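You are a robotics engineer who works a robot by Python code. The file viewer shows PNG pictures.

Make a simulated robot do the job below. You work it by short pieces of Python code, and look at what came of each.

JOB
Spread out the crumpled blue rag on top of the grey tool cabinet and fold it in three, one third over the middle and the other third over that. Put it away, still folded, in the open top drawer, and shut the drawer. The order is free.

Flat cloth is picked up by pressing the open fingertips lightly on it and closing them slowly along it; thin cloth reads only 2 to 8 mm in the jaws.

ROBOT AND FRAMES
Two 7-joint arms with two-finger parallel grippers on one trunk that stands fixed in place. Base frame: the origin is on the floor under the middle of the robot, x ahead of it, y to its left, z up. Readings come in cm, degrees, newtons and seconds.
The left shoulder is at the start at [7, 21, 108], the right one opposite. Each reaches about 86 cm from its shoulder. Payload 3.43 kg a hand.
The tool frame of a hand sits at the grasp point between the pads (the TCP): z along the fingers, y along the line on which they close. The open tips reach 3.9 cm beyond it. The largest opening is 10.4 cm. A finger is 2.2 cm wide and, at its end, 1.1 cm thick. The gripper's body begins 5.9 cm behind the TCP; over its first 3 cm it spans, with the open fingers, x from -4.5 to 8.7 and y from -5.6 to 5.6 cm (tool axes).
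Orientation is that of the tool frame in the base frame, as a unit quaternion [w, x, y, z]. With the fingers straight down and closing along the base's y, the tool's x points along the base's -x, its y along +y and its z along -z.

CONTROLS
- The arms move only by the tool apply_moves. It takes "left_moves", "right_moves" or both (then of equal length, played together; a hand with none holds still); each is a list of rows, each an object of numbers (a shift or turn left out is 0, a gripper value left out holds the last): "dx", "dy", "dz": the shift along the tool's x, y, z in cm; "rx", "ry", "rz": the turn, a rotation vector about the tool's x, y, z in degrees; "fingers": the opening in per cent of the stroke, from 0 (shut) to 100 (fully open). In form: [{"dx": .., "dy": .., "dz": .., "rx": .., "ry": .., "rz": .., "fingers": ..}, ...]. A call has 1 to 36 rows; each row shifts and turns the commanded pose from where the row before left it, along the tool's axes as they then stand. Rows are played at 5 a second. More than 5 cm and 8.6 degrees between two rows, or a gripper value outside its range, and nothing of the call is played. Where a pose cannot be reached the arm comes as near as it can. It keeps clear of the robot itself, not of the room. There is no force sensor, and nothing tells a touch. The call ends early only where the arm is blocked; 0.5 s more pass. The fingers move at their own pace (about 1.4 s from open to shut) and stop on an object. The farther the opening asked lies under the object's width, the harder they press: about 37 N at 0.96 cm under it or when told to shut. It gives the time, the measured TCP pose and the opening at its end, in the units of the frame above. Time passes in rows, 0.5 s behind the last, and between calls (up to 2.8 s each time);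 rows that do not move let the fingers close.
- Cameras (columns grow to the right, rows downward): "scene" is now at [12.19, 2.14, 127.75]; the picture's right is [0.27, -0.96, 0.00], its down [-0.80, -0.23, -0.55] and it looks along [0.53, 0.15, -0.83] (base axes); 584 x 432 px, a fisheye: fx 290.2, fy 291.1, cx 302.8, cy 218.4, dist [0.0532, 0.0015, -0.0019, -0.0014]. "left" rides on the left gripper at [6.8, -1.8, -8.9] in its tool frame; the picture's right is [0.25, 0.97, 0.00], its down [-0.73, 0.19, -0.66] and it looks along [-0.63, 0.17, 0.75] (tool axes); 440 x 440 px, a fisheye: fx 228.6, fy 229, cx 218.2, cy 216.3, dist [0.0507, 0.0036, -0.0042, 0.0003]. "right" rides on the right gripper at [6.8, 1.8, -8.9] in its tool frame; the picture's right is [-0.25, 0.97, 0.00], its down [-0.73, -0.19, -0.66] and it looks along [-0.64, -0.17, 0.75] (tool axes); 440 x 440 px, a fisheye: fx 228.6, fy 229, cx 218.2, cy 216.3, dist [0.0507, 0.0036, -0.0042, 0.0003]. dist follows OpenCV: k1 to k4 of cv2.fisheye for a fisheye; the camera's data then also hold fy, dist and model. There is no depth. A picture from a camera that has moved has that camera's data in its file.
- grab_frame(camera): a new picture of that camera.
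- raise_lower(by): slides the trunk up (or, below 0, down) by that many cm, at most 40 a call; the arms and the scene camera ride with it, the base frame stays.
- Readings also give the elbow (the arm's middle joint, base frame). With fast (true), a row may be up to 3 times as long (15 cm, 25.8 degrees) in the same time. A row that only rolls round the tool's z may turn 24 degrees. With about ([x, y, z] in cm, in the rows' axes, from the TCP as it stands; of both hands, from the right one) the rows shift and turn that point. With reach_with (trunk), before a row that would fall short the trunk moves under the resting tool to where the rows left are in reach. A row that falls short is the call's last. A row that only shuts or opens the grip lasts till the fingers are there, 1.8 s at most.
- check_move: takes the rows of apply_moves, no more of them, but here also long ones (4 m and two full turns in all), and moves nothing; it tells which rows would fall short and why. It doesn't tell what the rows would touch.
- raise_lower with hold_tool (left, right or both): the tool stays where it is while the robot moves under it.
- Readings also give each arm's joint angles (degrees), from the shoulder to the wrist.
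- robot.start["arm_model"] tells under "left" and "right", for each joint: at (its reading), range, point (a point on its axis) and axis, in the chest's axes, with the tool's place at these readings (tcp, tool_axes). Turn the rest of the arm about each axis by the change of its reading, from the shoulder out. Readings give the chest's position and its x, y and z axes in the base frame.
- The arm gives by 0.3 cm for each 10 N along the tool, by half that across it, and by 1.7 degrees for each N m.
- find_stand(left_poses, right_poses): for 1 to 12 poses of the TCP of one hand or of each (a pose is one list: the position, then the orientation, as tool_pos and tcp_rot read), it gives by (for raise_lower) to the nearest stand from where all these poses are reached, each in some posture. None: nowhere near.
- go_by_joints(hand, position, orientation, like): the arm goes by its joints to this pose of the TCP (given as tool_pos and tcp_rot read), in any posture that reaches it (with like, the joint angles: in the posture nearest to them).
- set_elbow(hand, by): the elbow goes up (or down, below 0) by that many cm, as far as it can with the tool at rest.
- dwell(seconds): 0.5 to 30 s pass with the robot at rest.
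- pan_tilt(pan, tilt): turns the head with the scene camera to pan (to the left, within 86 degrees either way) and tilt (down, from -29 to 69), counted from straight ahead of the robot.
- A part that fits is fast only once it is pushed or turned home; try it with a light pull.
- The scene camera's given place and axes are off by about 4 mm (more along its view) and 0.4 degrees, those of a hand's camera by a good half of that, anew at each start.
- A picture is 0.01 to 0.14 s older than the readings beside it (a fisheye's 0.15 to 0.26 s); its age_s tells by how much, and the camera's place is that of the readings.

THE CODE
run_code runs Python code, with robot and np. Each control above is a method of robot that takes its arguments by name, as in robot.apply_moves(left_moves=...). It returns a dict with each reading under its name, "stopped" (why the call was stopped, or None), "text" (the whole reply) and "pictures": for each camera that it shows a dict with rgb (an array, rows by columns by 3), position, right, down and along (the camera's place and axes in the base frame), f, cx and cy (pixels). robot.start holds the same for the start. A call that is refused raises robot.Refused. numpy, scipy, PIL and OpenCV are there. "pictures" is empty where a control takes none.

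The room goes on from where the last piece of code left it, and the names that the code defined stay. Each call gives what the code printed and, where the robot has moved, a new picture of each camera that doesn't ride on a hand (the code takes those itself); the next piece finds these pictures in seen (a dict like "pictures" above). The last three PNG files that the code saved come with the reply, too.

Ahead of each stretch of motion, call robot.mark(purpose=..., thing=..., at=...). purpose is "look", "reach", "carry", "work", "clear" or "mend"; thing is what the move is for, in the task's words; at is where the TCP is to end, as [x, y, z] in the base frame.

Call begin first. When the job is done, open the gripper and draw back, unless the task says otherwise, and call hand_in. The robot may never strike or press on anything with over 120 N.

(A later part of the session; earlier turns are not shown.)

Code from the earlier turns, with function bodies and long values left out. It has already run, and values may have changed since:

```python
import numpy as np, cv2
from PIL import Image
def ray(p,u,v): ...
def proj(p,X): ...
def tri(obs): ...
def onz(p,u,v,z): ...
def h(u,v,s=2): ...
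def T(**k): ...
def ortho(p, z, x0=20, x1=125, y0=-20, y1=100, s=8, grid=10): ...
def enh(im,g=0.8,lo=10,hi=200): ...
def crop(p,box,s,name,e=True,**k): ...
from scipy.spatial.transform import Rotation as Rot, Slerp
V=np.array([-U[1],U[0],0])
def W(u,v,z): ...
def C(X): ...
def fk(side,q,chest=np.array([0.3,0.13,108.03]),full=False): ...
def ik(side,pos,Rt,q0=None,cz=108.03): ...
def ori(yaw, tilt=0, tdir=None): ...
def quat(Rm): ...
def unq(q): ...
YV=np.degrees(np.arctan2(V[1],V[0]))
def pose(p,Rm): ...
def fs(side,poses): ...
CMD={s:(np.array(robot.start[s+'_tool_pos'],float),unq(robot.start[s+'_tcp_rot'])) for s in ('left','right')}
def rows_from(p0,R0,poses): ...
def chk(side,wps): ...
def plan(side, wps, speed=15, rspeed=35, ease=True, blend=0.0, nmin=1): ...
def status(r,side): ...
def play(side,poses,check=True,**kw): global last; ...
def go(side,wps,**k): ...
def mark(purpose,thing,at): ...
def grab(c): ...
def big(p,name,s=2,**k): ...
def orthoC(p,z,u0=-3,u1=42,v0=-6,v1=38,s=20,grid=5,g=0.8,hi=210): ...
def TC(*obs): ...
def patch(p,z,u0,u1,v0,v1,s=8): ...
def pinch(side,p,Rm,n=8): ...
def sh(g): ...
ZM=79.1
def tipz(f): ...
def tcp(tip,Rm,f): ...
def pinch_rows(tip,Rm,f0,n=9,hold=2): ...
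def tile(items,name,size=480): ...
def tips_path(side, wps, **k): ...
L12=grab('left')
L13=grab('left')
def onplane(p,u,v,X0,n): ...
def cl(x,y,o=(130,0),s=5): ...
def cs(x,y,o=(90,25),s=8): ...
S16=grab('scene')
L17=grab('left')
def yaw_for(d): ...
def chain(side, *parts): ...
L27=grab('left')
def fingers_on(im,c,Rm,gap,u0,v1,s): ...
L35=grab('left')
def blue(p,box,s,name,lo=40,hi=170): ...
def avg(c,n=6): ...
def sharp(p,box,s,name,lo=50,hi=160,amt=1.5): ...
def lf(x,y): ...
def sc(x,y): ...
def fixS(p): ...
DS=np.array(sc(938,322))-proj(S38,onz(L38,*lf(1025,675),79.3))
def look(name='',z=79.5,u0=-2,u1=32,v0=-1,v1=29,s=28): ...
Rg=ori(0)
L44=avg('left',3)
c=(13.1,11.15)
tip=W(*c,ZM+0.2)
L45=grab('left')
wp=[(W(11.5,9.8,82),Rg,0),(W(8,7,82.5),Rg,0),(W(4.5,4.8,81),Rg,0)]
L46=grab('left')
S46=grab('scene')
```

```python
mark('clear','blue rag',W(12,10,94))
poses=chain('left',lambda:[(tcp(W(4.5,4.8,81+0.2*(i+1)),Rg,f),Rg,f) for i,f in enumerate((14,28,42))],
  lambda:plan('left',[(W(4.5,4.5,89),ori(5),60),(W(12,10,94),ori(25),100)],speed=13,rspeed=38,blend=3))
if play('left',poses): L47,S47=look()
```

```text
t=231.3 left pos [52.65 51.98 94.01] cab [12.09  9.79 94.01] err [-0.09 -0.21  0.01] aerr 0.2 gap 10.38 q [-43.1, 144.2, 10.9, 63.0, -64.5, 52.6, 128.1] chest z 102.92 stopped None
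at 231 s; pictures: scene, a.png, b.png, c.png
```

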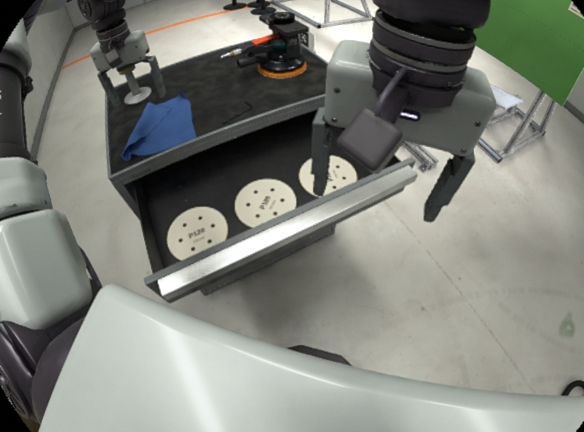

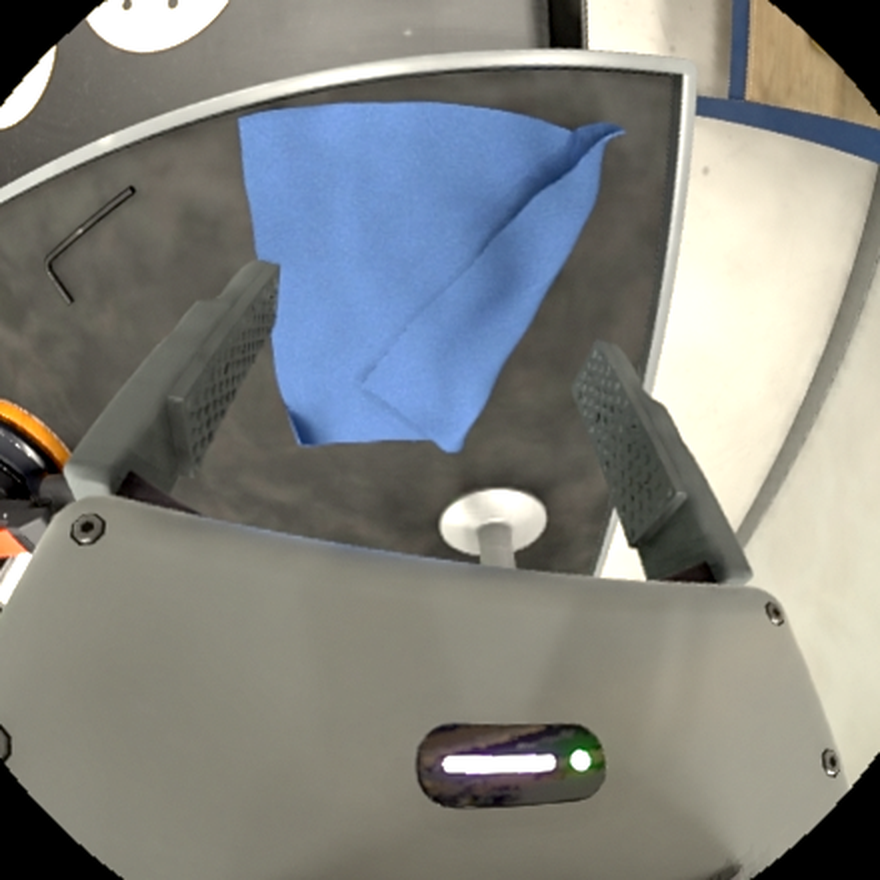

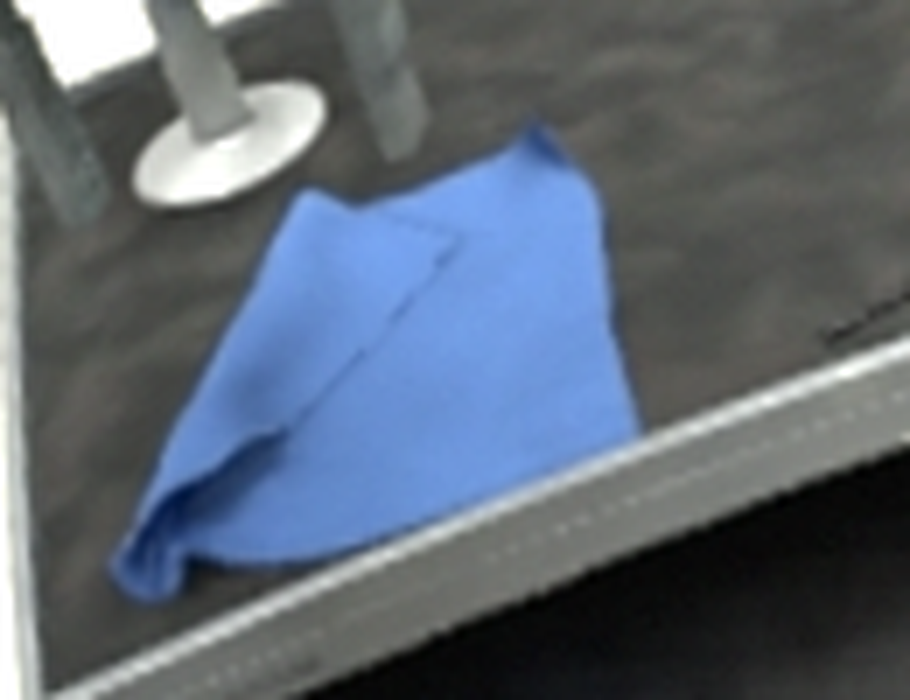

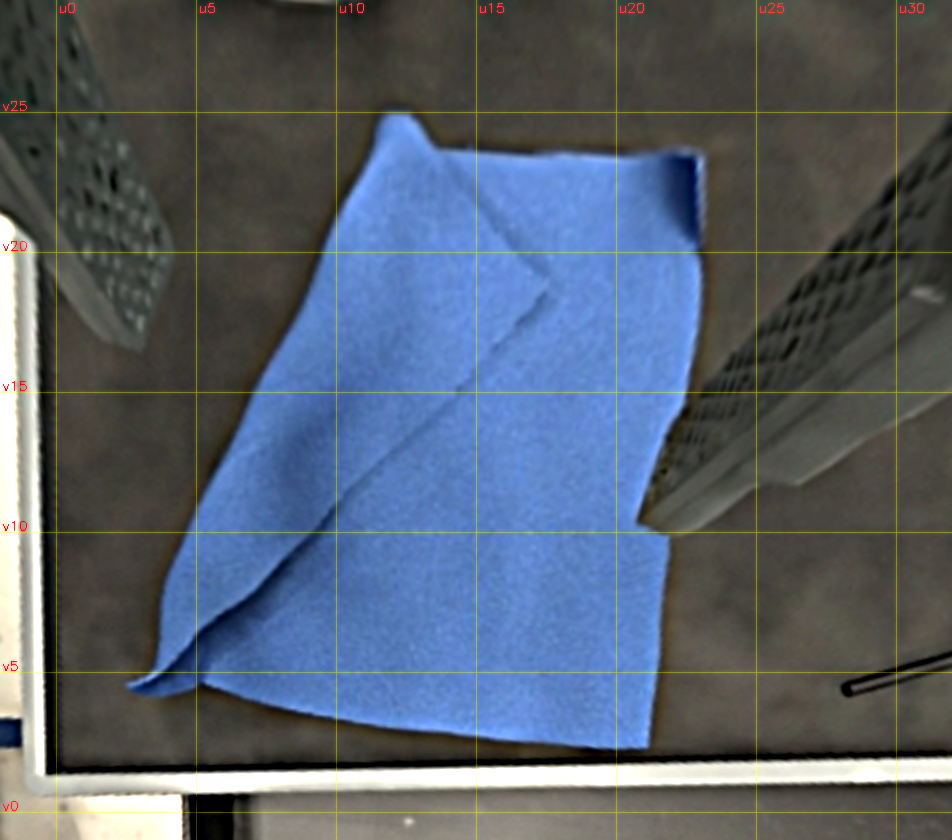

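```python
S16f=fixS(S16)
print('plate right',TC((L12,*h(560,527)),(L13,*h(483,313)),(L27,*h(537,214)),(L17,*h(781,142)),(S16f,*cs(262,40,(110,70),7))))
print('plate left',TC((L12,*h(645,485)),(L13,*h(557,276)),(L27,*h(592,141)),(L35,*h(657,452)),(S16f,*cs(105,115,(110,70),7))))
n=np.array([-0.9,0.43]); n/=np.linalg.norm(n); t_=np.array([n[1],-n[0]])
yw=yaw_for(-n); print(yw)
yw=18.8
def spread_pose(P0,n,yw,tilt,f,press=0.25,bias=0.17,lift=0):
    g=10.39*f/100; t_=np.array([n[1],-n[0]])
    Rm=ori(yw,tilt,yw)
    # roll so that the finger on the base (tool -y) is lower than the one on the flap
    a=np.arctan(bias/(g+1.1)); hx=np.array([np.cos(np.radians(yw)),np.sin(np.radians(yw)),0])
    Rm=Rot.from_rotvec(hx*a).as_matrix()@Rm
    cc=np.array(P0)+n*g/2+t_*0.95*np.cos(np.radians(tilt))
    tip=W(*cc,ZM+0.95*np.sin(np.radians(tilt))+bias/2-press+lift)
    return (tcp(tip,Rm,f),Rm,f)
P0=(16.95,17.7)
for f in (15,50,100):
    p,Rm,_=spread_pose(P0,n,yw,25,f); g=10.39*f/100
    print(f,[C(p+Rm@np.array([0.95,s*(g/2+.5),tipz(f)])).round(2) for s in (-1,1)],'body far corner',C(p+Rm@np.array([-4.5,7.5,-5.9])).round(1),C(p+Rm@np.array([-4.5,3,-8])).round(1))
print(chk('left',[spread_pose(P0,n,yw,25,15,lift=3)[:2]]+[spread_pose(P0,n,yw,25,f)[:2] for f in (15,50,100)]))
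```

```text
plate right (array([14.67, 25.74, 92.79]), [0.2, 0.1, 0.22, 0.25, 0.34])
plate left (array([ 8.06, 25.03, 92.44]), [0.16, 0.11, 0.09, 0.34, 0.54])
[np.float64(-161.26676135550883), np.float64(18.733238644491166)]
15 [array([17.38, 17.5 , 78.85]), array([15.07, 18.6 , 79.02])] body far corner [10.6 22.3 89.3] [14.4 19.5 90.9]
50 [array([17.39, 17.49, 78.85]), array([11.8 , 20.16, 79.02])] body far corner [ 8.6 23.  89.6] [12.3 20.2 91.3]
100 [array([17.4 , 17.49, 78.85]), array([ 7.12, 22.39, 79.02])] body far corner [ 6.  23.8 90.2] [ 9.7 21.1 92.1]
every row is in reach
at 231 s; pictures: scene
```

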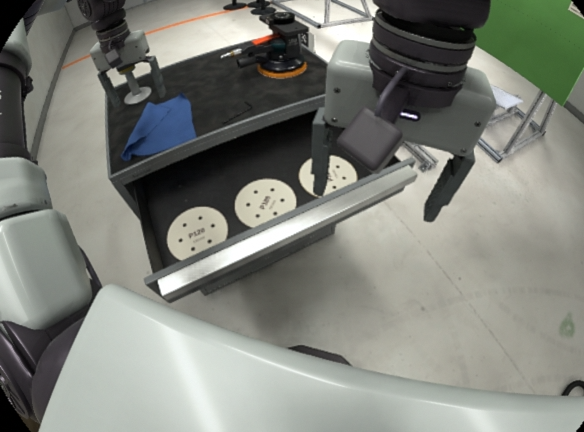

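```python
P0=(16.25,16.9)
mark('reach','blue rag',spread_pose(P0,n,yw,25,18)[0])
play('left',plan('left',[spread_pose(P0,n,yw,25,18,lift=3)],speed=10))
L48=avg('left',3); big(L48,'a.png',hi=170)
im=np.array(orthoC(L48,79.4,u0=4,u1=26,v0=8,v1=27,s=42,hi=170,g=1,grid=2))
p,Rm,_=spread_pose(P0,n,yw,25,18)
for s_ in (-1,1):
    a,b=[C(p+Rm@np.array([0.95,s_*(0.935+d),tipz(18)])) for d in (0,1.1)]
    cv2.line(im,(int((a[0]-4)*42),int((27-a[1])*42)),(int((b[0]-4)*42),int((27-b[1])*42)),(255,0,0),2)
Image.fromarray(im).save('c.png')
```

```text
t=233.6 left pos [60.13 54.67 84.73] cab [15.38 17.03 84.73] err [-0.07  0.01  0.12] aerr 0.0 gap 1.9 q [-49.5, 131.6, 21.6, 76.1, -43.0, 13.4, 135.8] chest z 102.92 stopped None
at 234 s; pictures: scene, a.png, c.png
```

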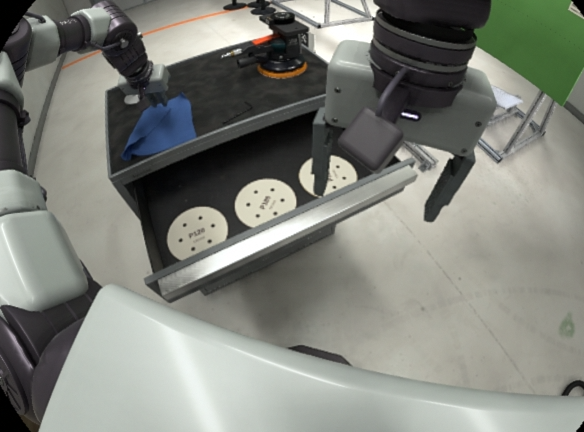

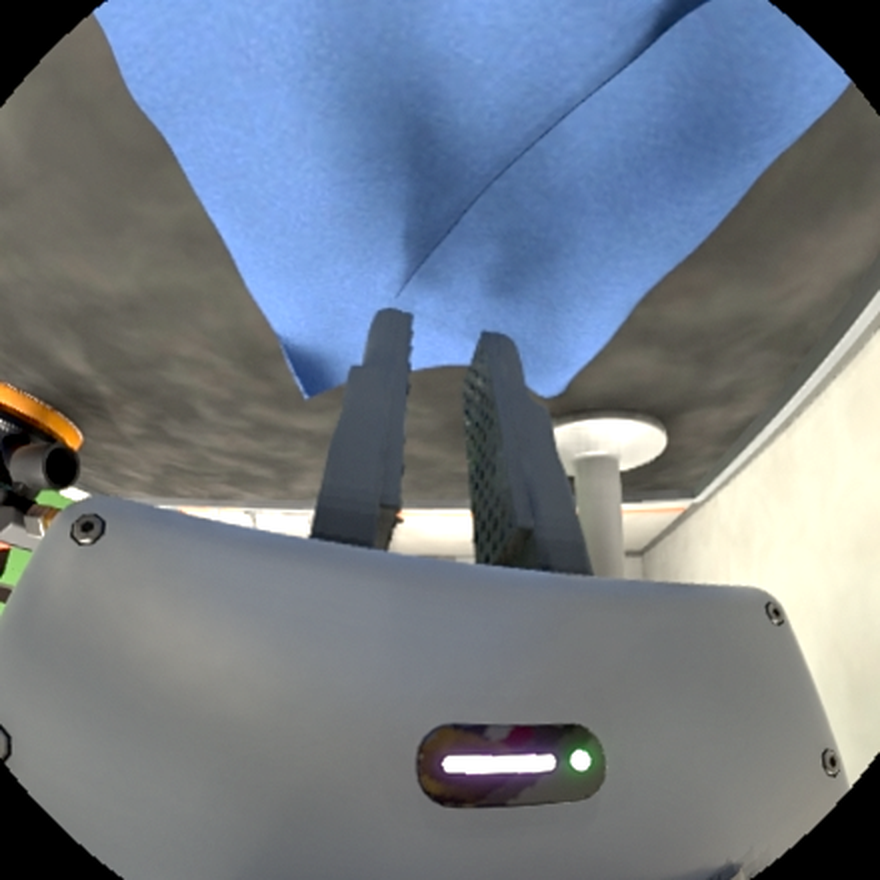

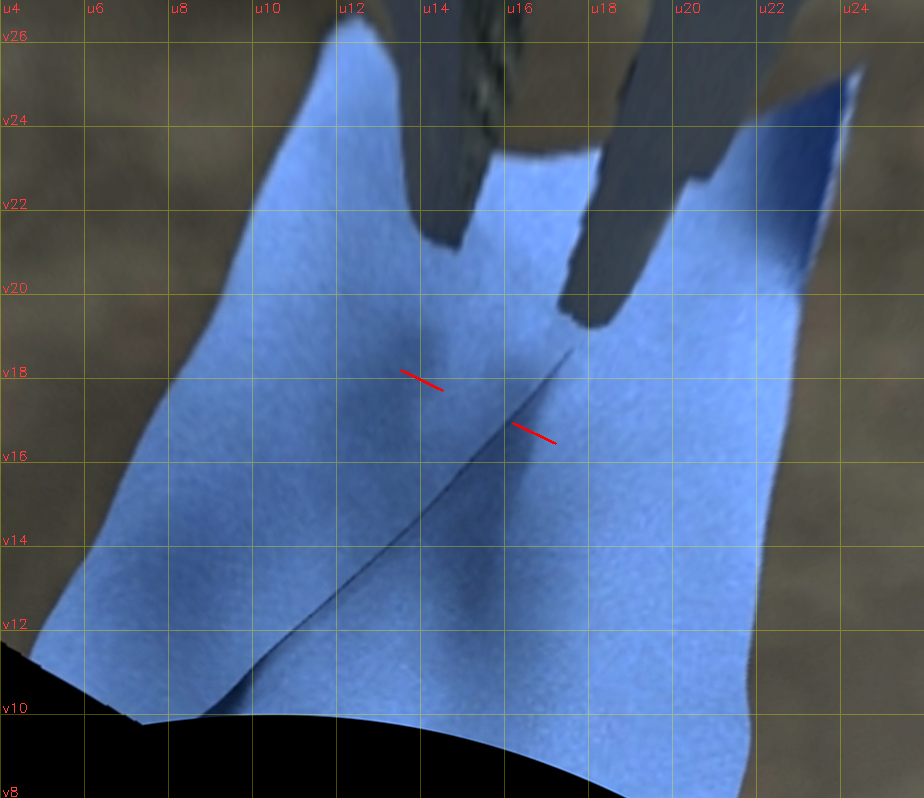

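```python
P0=(16.9,16.6)
mark('work','blue rag',spread_pose(P0,n,yw,25,100)[0])
poses=plan('left',[spread_pose(P0,n,yw,25,18,lift=1),spread_pose(P0,n,yw,25,18)],speed=4)+[spread_pose(P0,n,yw,25,f) for f in np.linspace(18,58,6)[1:]]
play('left',poses)
L49=avg('left',2); S49=grab('scene'); big(L49,'a.png',hi=170); crop(S49,(105,75,235,175),7,'b.png',lo=0,hi=150,g=0.9); orthoC(L49,79.4,u0=0,u1=26,v0=6,v1=28,s=36,hi=170,g=1,grid=2).save('c.png')
```

```text
t=236.2 left pos [59.44 55.77 82.5 ] cab [14.11 17.3  82.5 ] err [-0.04 -0.15  0.27] aerr 0.2 gap 5.98 q [-51.5, 128.6, 21.7, 75.6, -40.1, 13.2, 134.5] chest z 102.91 stopped None
at 236 s; pictures: scene, a.png, b.png, c.png
```

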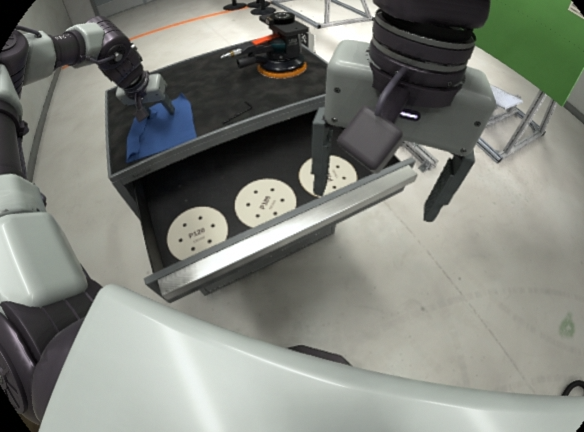

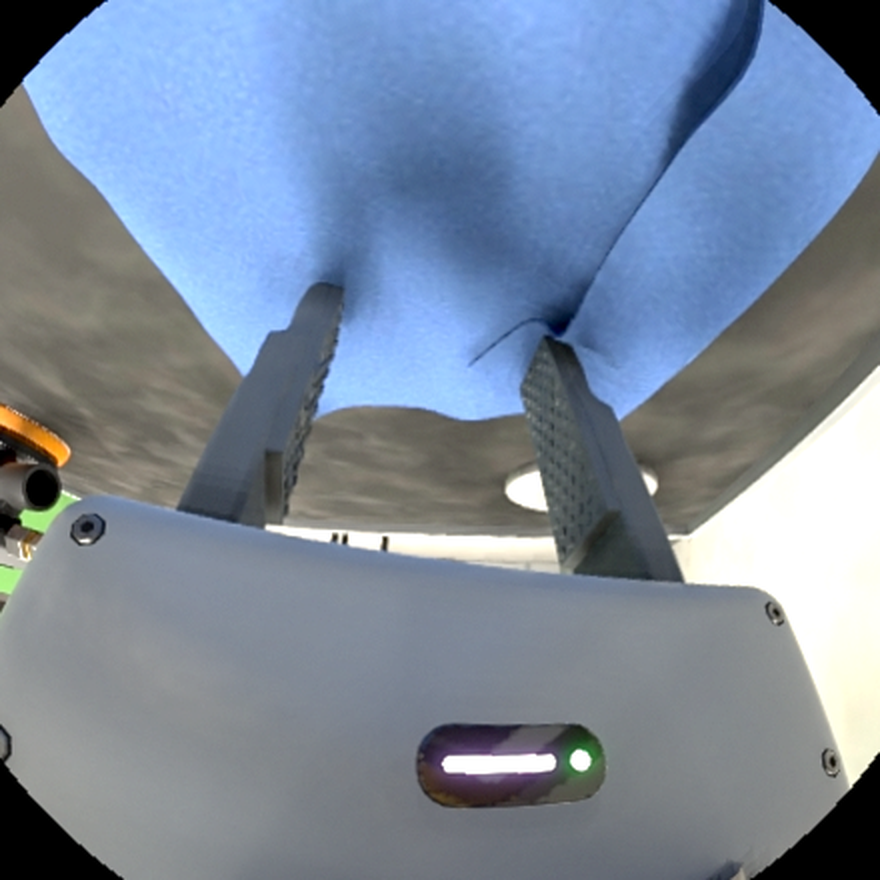

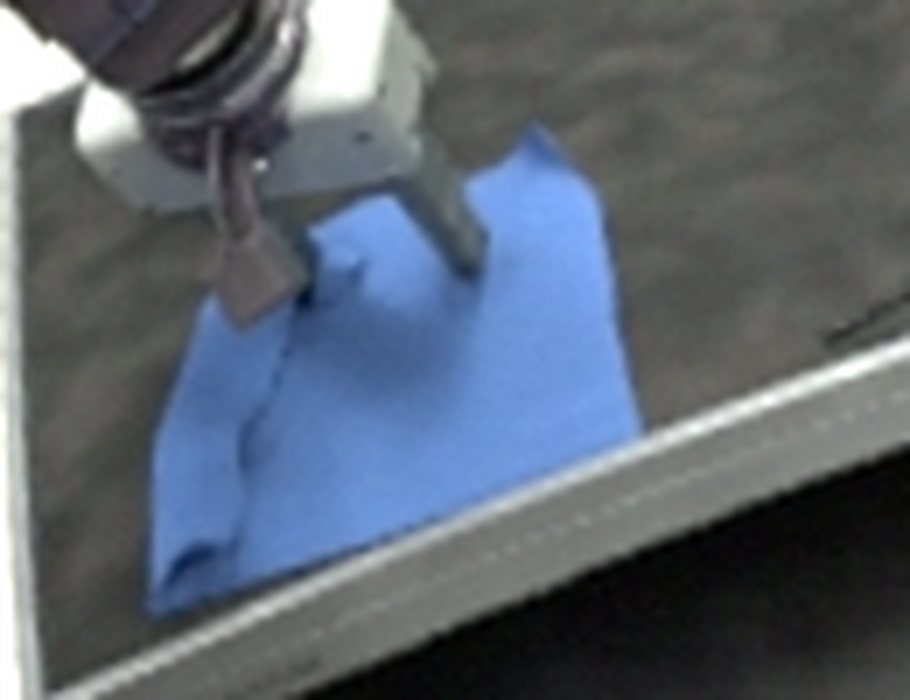

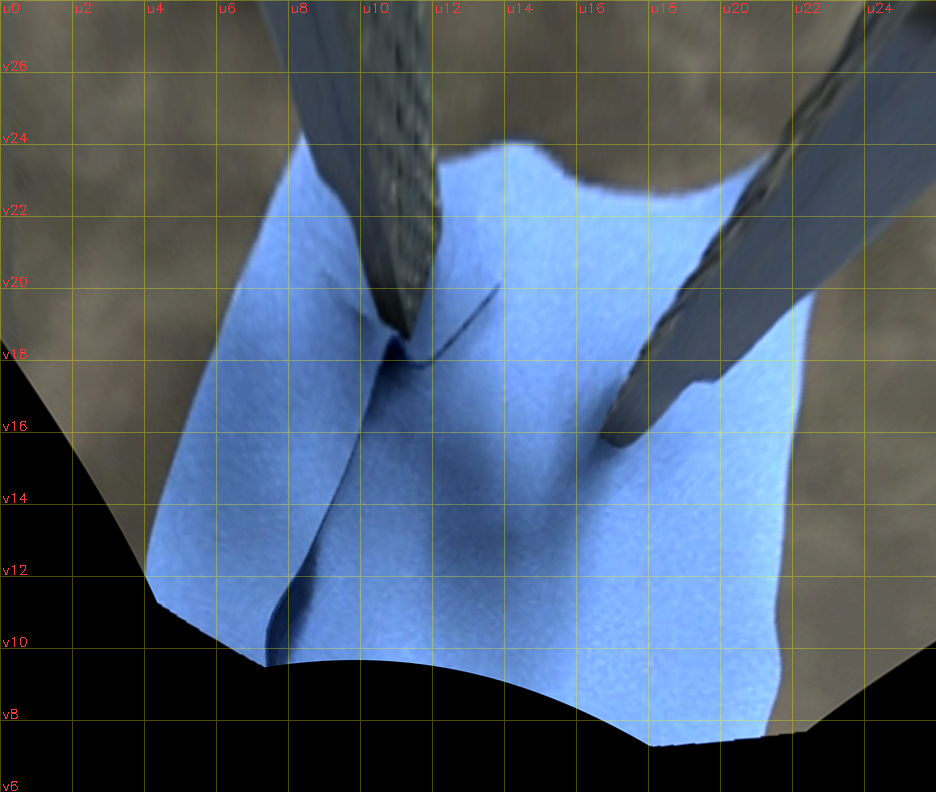

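```python
play('left',[spread_pose(P0,n,yw,25,f) for f in np.linspace(58,100,6)[1:]])
L50=avg('left',2); S50=grab('scene'); big(L50,'a.png',hi=170); crop(S50,(105,75,235,175),7,'b.png',lo=0,hi=150,g=0.9); orthoC(L50,79.4,u0=0,u1=26,v0=6,v1=28,s=36,hi=170,g=1,grid=2).save('c.png')
```

```text
t=237.6 left pos [58.52 57.81 83.22] cab [12.01 18.07 83.22] err [ 0.03 -0.09  0.35] aerr 0.4 gap 10.32 q [-49.9, 126.8, 20.3, 73.6, -40.1, 15.6, 131.2] chest z 102.92 stopped None
at 238 s; pictures: scene, a.png, b.png, c.png
```

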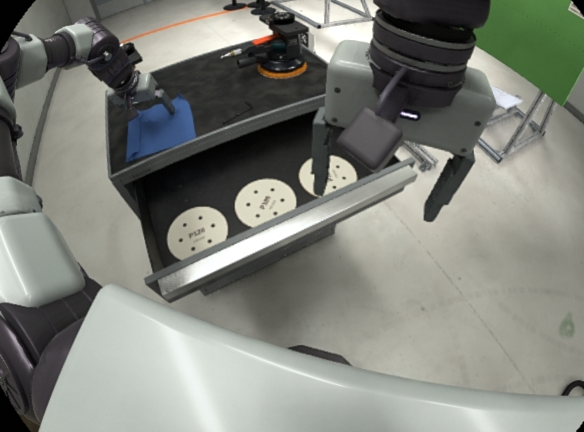

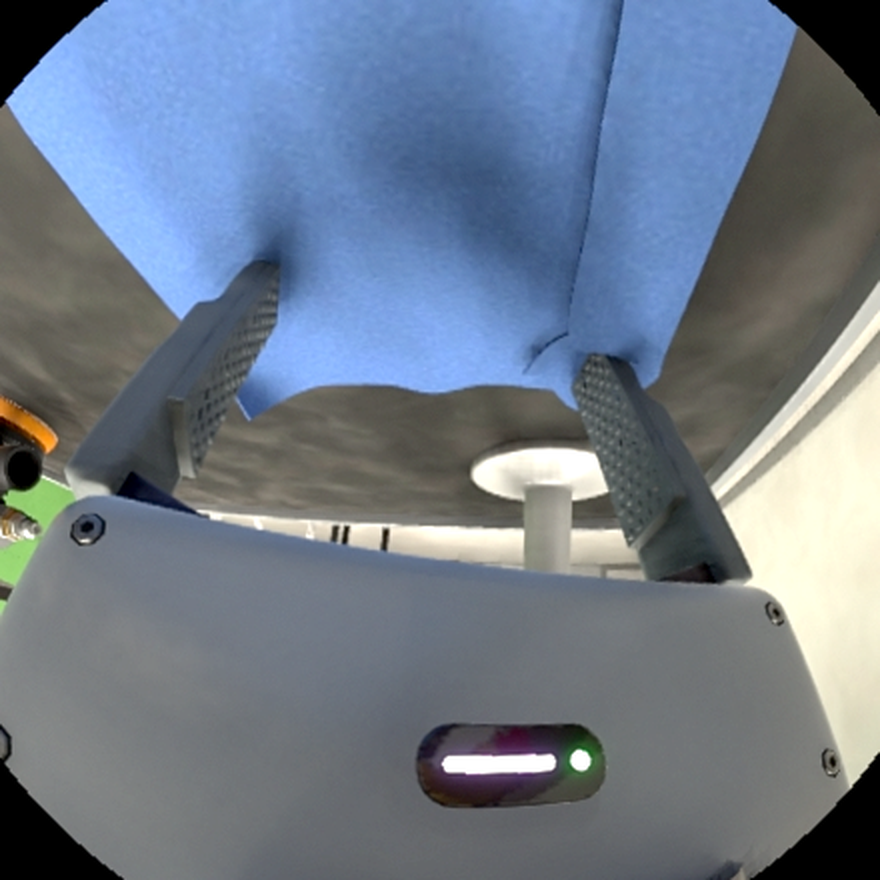

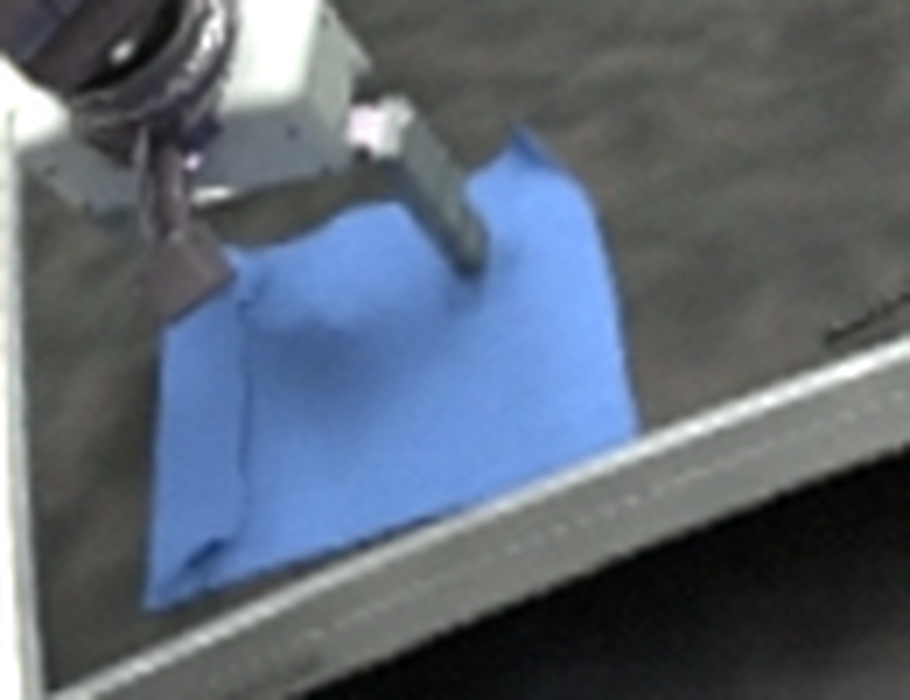

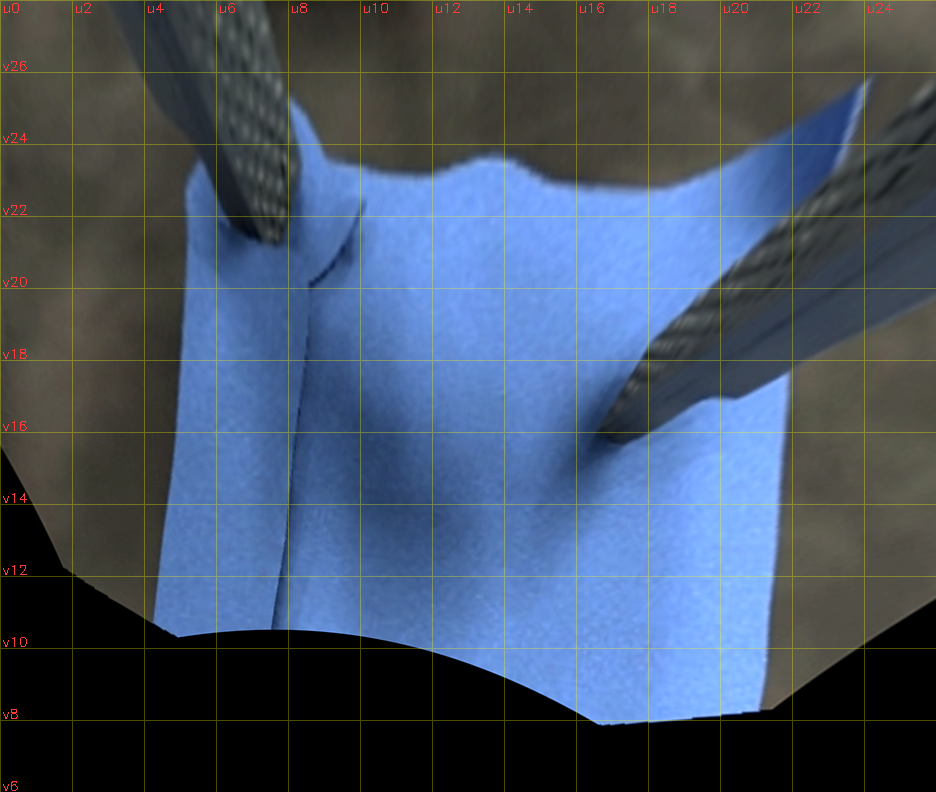

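```python
mark('work','blue rag',W(10,11,89))
p,Rm=CMD['left']
poses=plan('left',[(p+np.array([0,0,2.5])-1.5*V,Rm,100),(W(10.5,10.5,90),ori(38,3,38),70)],speed=10,blend=1.5)
if play('left',poses): L51,S51=look()
```

```text
t=240.3 left pos [52.09 53.66 90.1 ] cab [10.49 10.56 90.1 ] err [0.04 0.05 0.1 ] aerr 0.3 gap 7.26 q [-44.0, 136.7, 18.1, 68.1, -65.4, 40.2, 142.4] chest z 102.92 stopped None
at 240 s; pictures: scene, a.png, b.png, c.png
```

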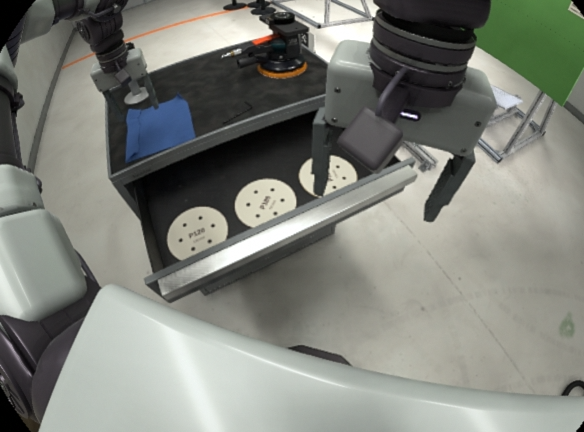

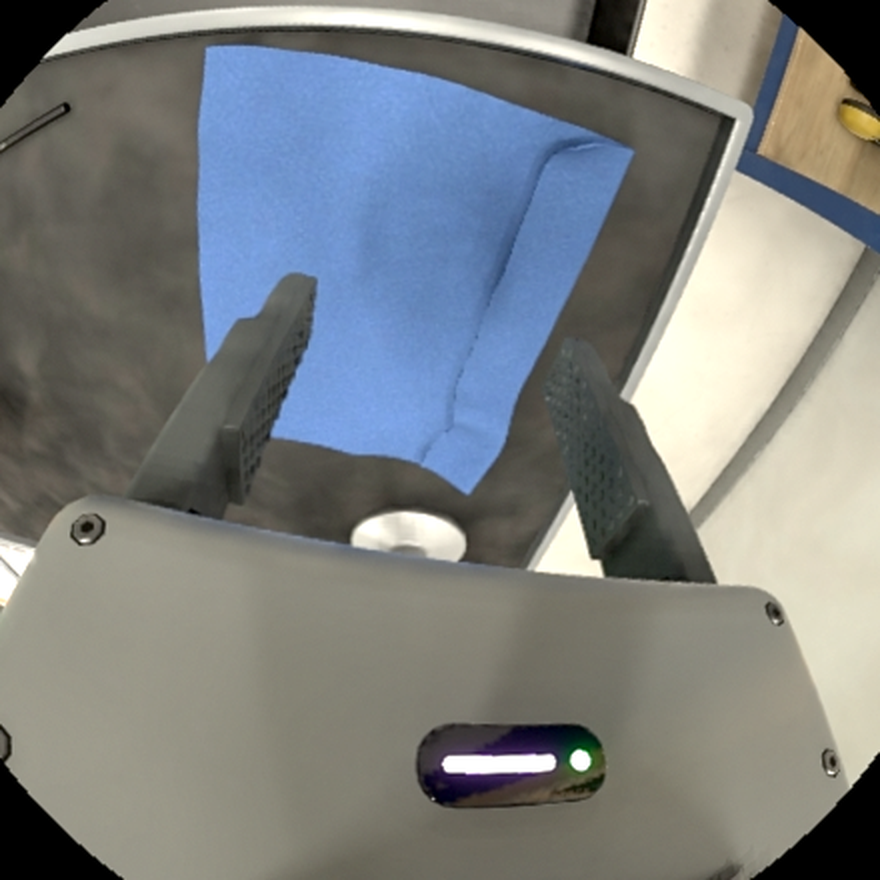

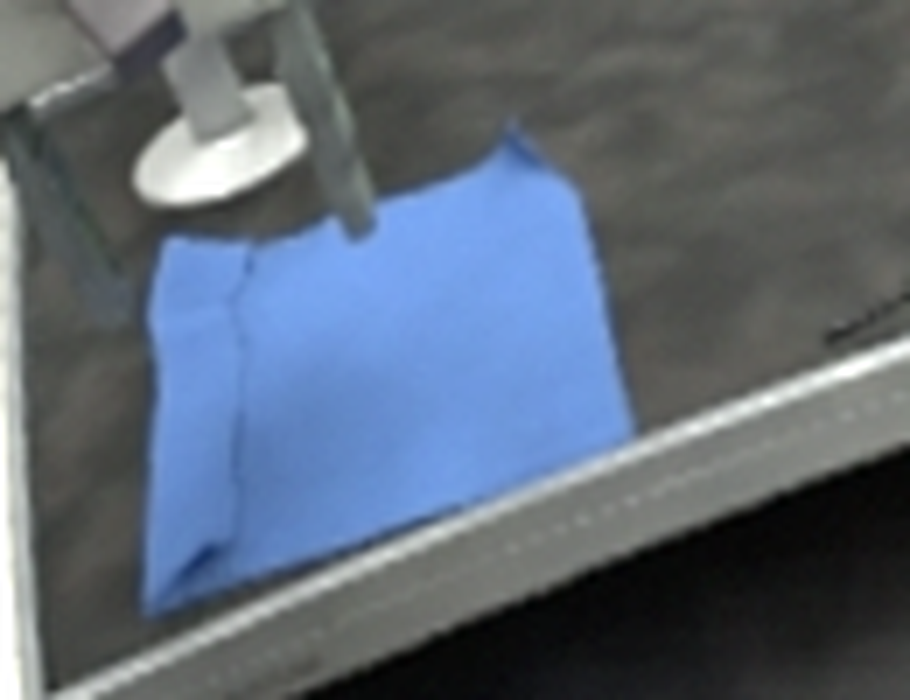

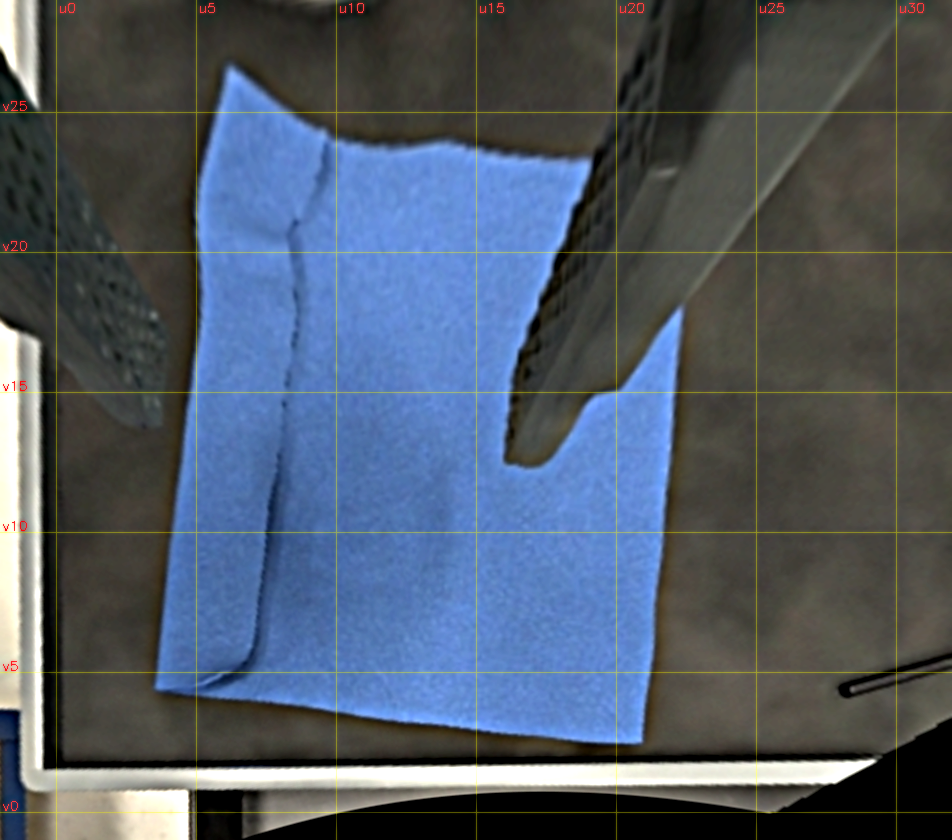

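```python
Rs=ori(38,8,38); dz=0.95*np.sin(np.radians(8))
mark('work','blue rag',tcp(W(22.2,13.6,ZM),Rs,0))
Rk=ori(YV-5)
poses=chain('left',
  lambda:tips_path('left',[(W(18.3,12.8,ZM+2),Rs,0),(W(18.5,12.9,ZM+dz-0.2),Rs,0)],speed=8,blend=1),
  lambda:tips_path('left',[(W(22.2,13.6,ZM+dz-0.2),Rs,0)],speed=4),
  lambda:tips_path('left',[(W(21.5,13,ZM+3),Rs,0),(W(9.5,7.5,ZM+7),Rk,60)],speed=12,blend=2))
print(len(poses))
if play('left',poses): L52,S52=look()
```

```text
27
t=246.3 left pos [49.4  52.03 89.36] cab [ 9.78  7.5  89.36] err [ 0.2  -0.2   0.04] aerr 0.3 gap 6.25 q [-40.8, 133.4, 19.6, 75.4, -68.5, 37.7, 145.0] chest z 102.92 stopped None
at 246 s; pictures: scene, a.png, b.png, c.png
```

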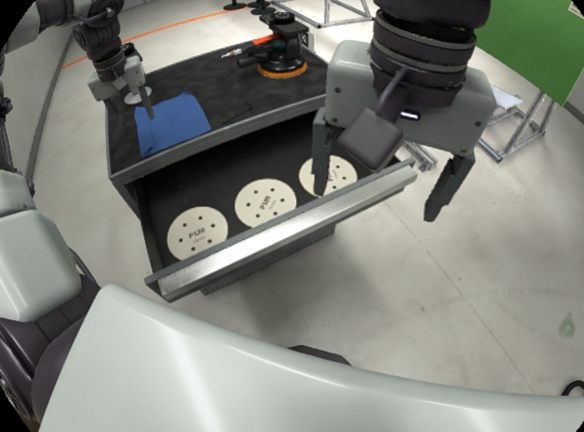

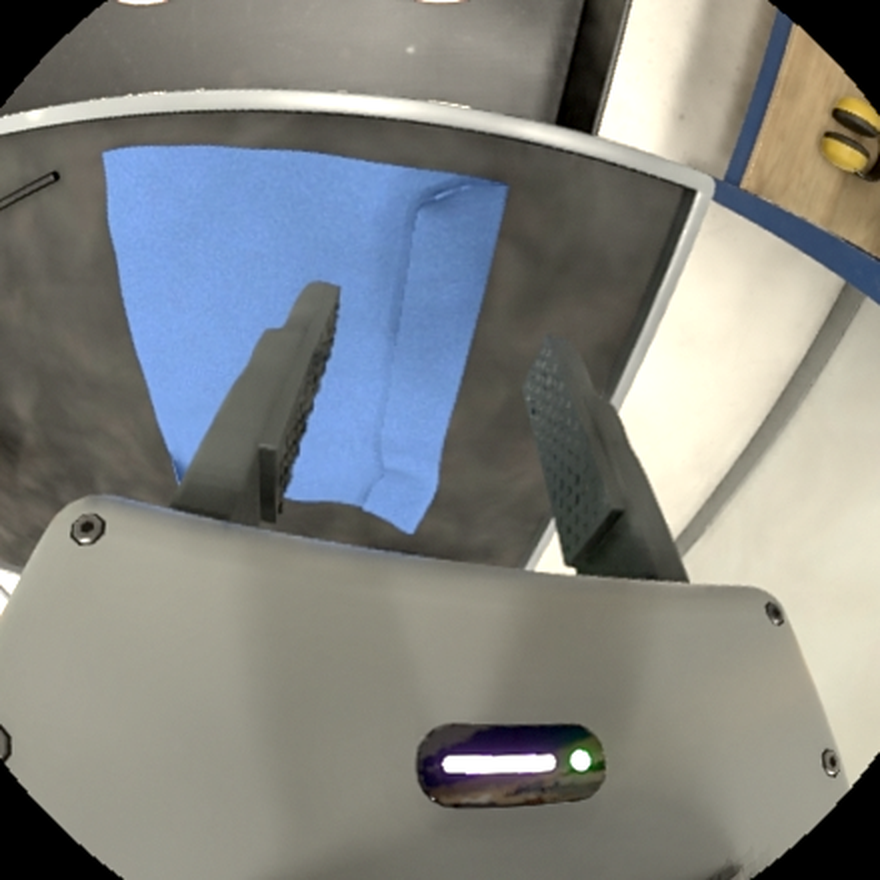

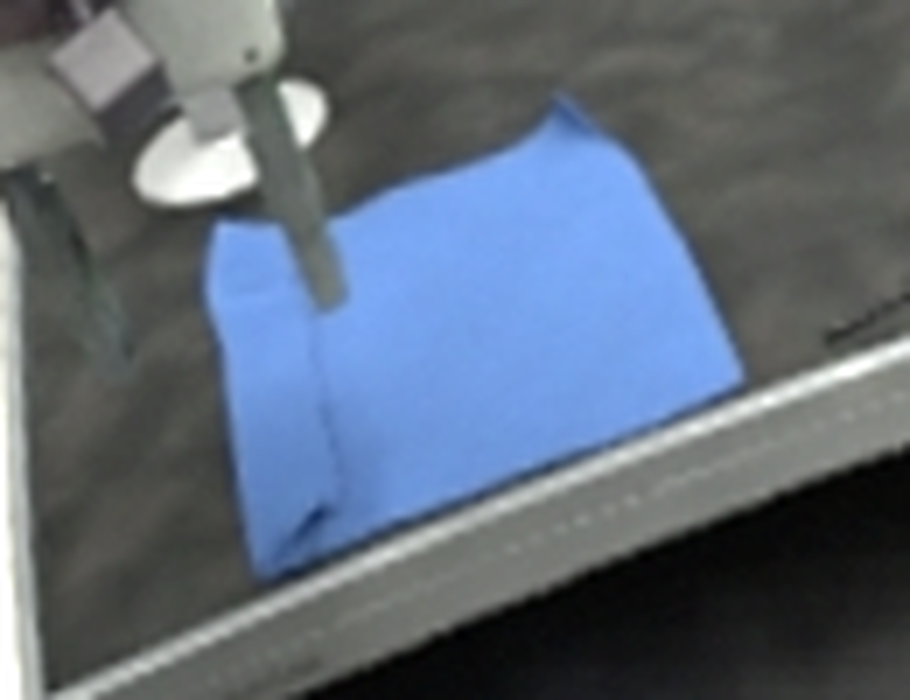

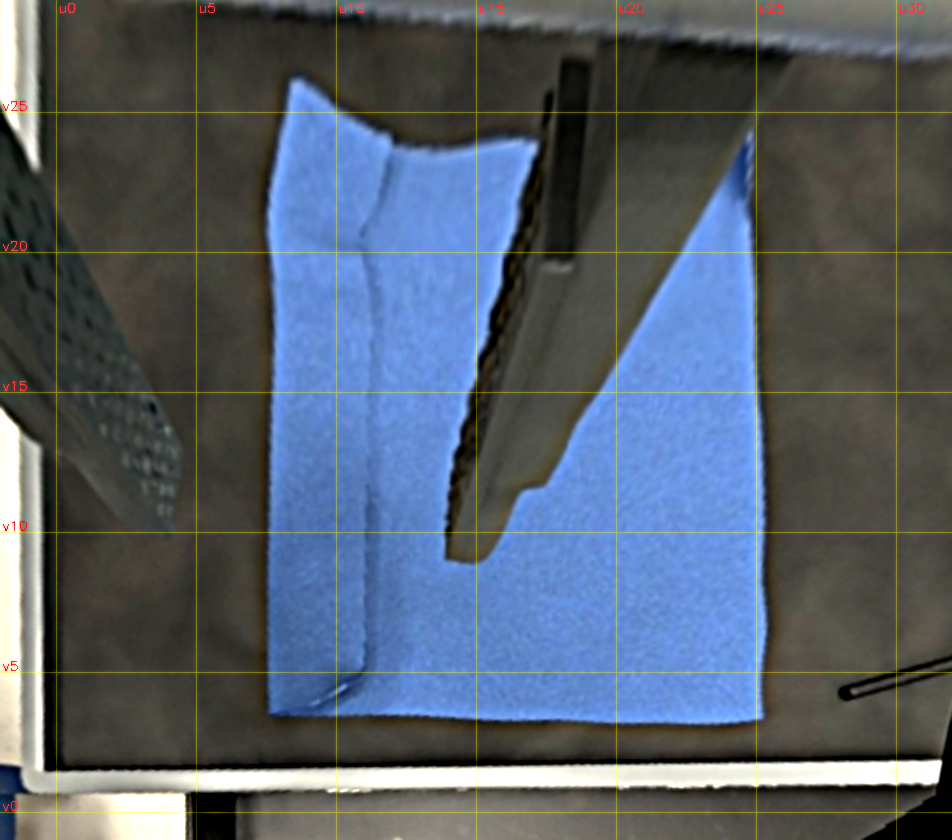

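```python
sharp(L52,(190,75,265,150),12,'a_flip.png',lo=60,hi=190,amt=1.0)
sharp(S52,(132,130,172,165),24,'b.png',lo=40,hi=170,amt=0.7)
sharp(L52,(165,215,235,275),14,'c_flip.png',lo=60,hi=190,amt=1.0)
```

```text
at 246 s; pictures: a_flip.png, b.png, c_flip.png
```

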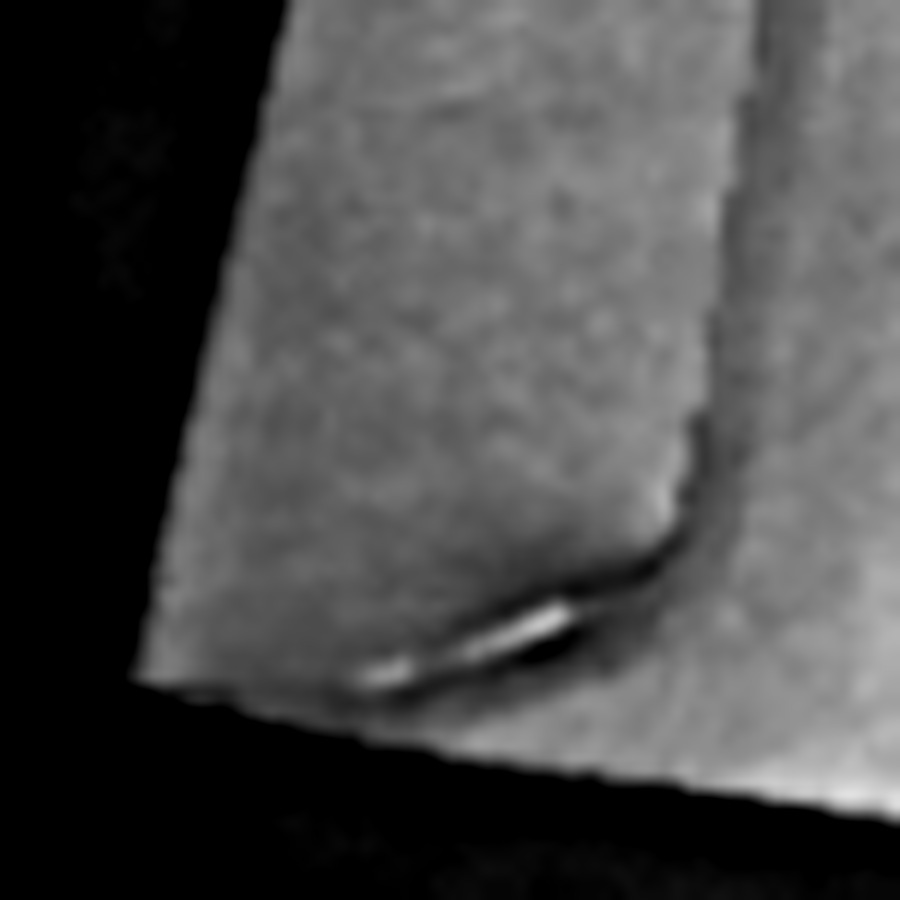

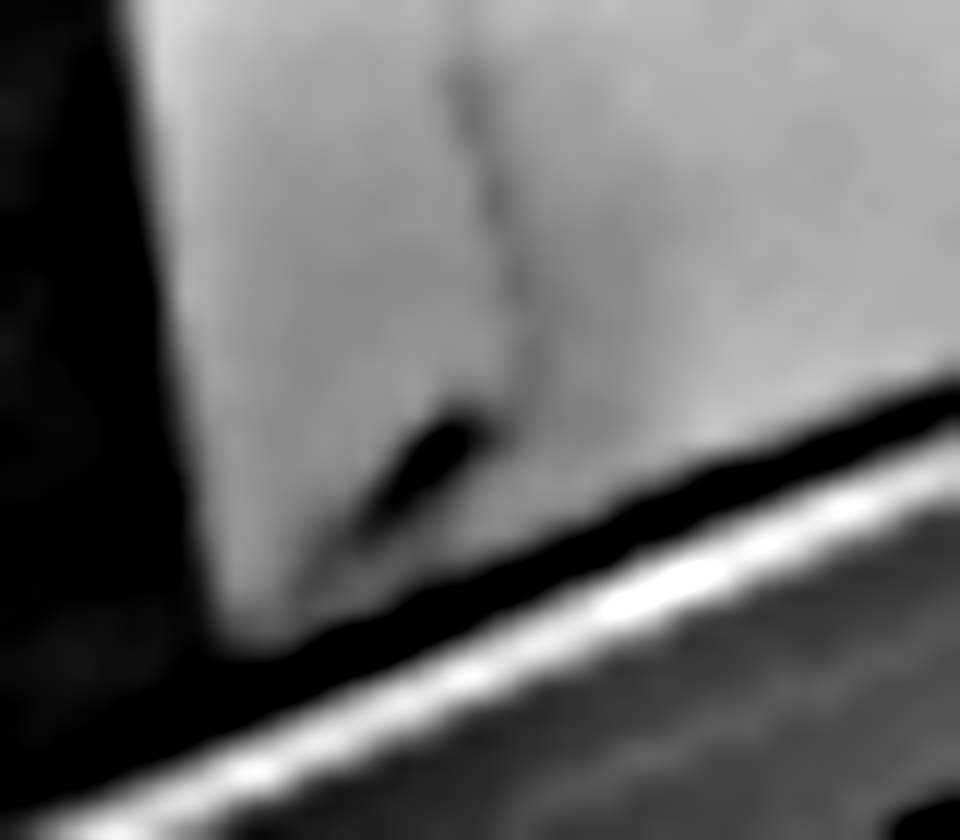

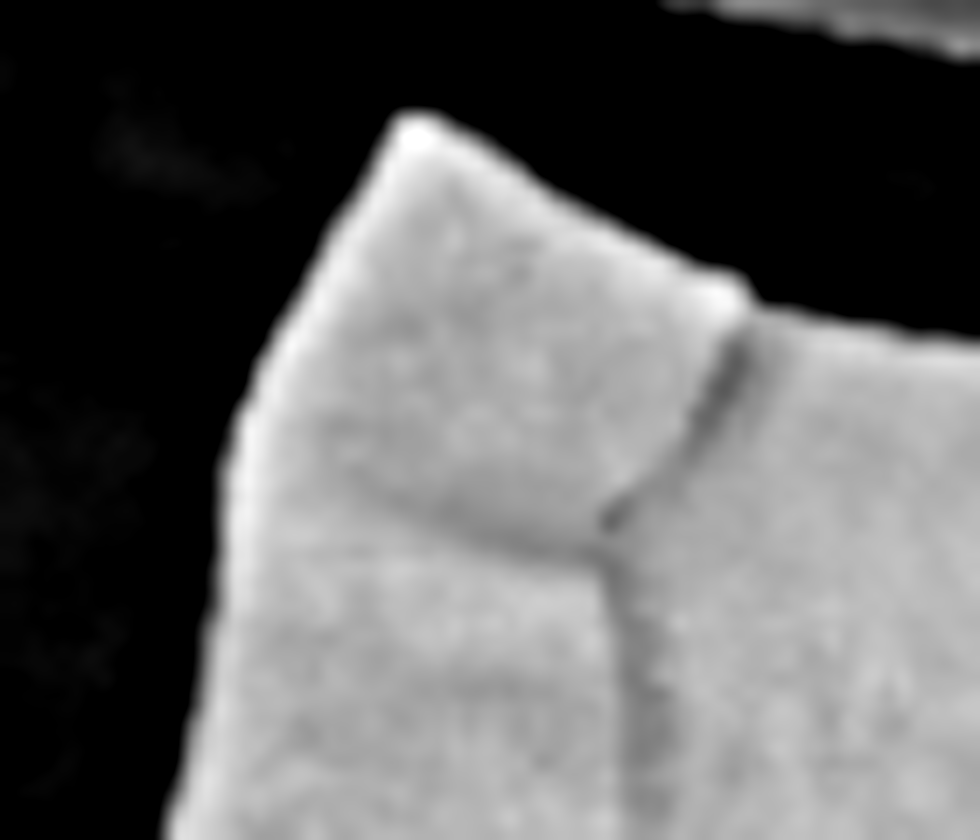

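```python
def lf2(x,y): return (190+(900-x)/12-.5,75+(900-y)/12-.5)
def sc2(x,y): return (132+x/24-.5,130+y/24-.5)
Hc=onz(L52,*lf2(135,680),79.3); print('hinge',C(Hc).round(2), np.array(sc2(232,650))-proj(S52,Hc),DS)
Sf=fixS(S52)
print('K4',TC((L52,*lf2(572,607)),(Sf,*sc2(470,400))))
print('edge',TC((L52,*lf2(680,520)),(Sf,*sc2(520,385))))
print(C(L52['position']))
for z in (79.5,80,80.5,81): print(z,C(onz(L52,*lf2(572,607),z)).round(2),C(onz(L52,*lf2(680,520),z)).round(2),C(onz(L52,*lf2(720,250),z)).round(2))
```

```text
hinge [ 7.58  3.58 79.3 ] [ 1.00614379 -3.22279283] [ 2.2215309  -3.32472939]
K4 (array([10.41,  4.39, 80.45]), [0.01, 0.01])
edge (array([10.9 ,  5.21, 79.8 ]), [0.09, 0.09])
[10.86866083  0.59094137 98.43      ]
79.5 [10.38  4.59 79.5 ] [11.   5.3 79.5] [11.   7.3 79.5]
80 [10.39  4.48 80.  ] [11.    5.18 80.  ] [10.99  7.12 80.  ]
80.5 [10.4   4.38 80.5 ] [10.99  5.05 80.5 ] [10.99  6.94 80.5 ]
81 [10.42  4.27 81.  ] [10.99  4.93 81.  ] [10.99  6.76 81.  ]
at 246 s; pictures: none, as the robot has not moved
```

```python
Rk=ori(YV); fk_=48; g=10.39*fk_/100
def kp(ur,hh,v=5.35): return (tcp(W(ur-g/2,v,ZM+hh),Rk,fk_),Rk,fk_)
mark('work','blue rag',kp(6.3,1.6)[0])
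poses=chain('left',lambda:plan('left',[kp(12.2,2.5),kp(12.2,0.0)],speed=6,blend=1),
  lambda:[kp(*a) for a in ((12.2,0),(11.6,0),(11.1,0),(10.75,0.1),(10.5,0.5),(10.25,0.95),(9.9,1.4),(9.4,1.85),(8.7,2.05),(7.9,2.1),(7.1,2.0),(6.3,1.7))])
if play('left',poses):
    L53=avg('left',2); S53=grab('scene'); big(L53,'a.png',hi=170); crop(S53,(105,75,235,175),7,'b.png',lo=0,hi=150,g=0.9)
```

```text
t=251.0 left pos [43.58 54.71 83.82] cab [ 3.8   5.2  83.82] err [-0.11 -0.1   0.  ] aerr 0.3 gap 5.02 q [-36.1, 121.3, 17.4, 85.9, -68.5, 26.4, 150.2] chest z 102.92 stopped None
at 251 s; pictures: scene, a.png, b.png
```

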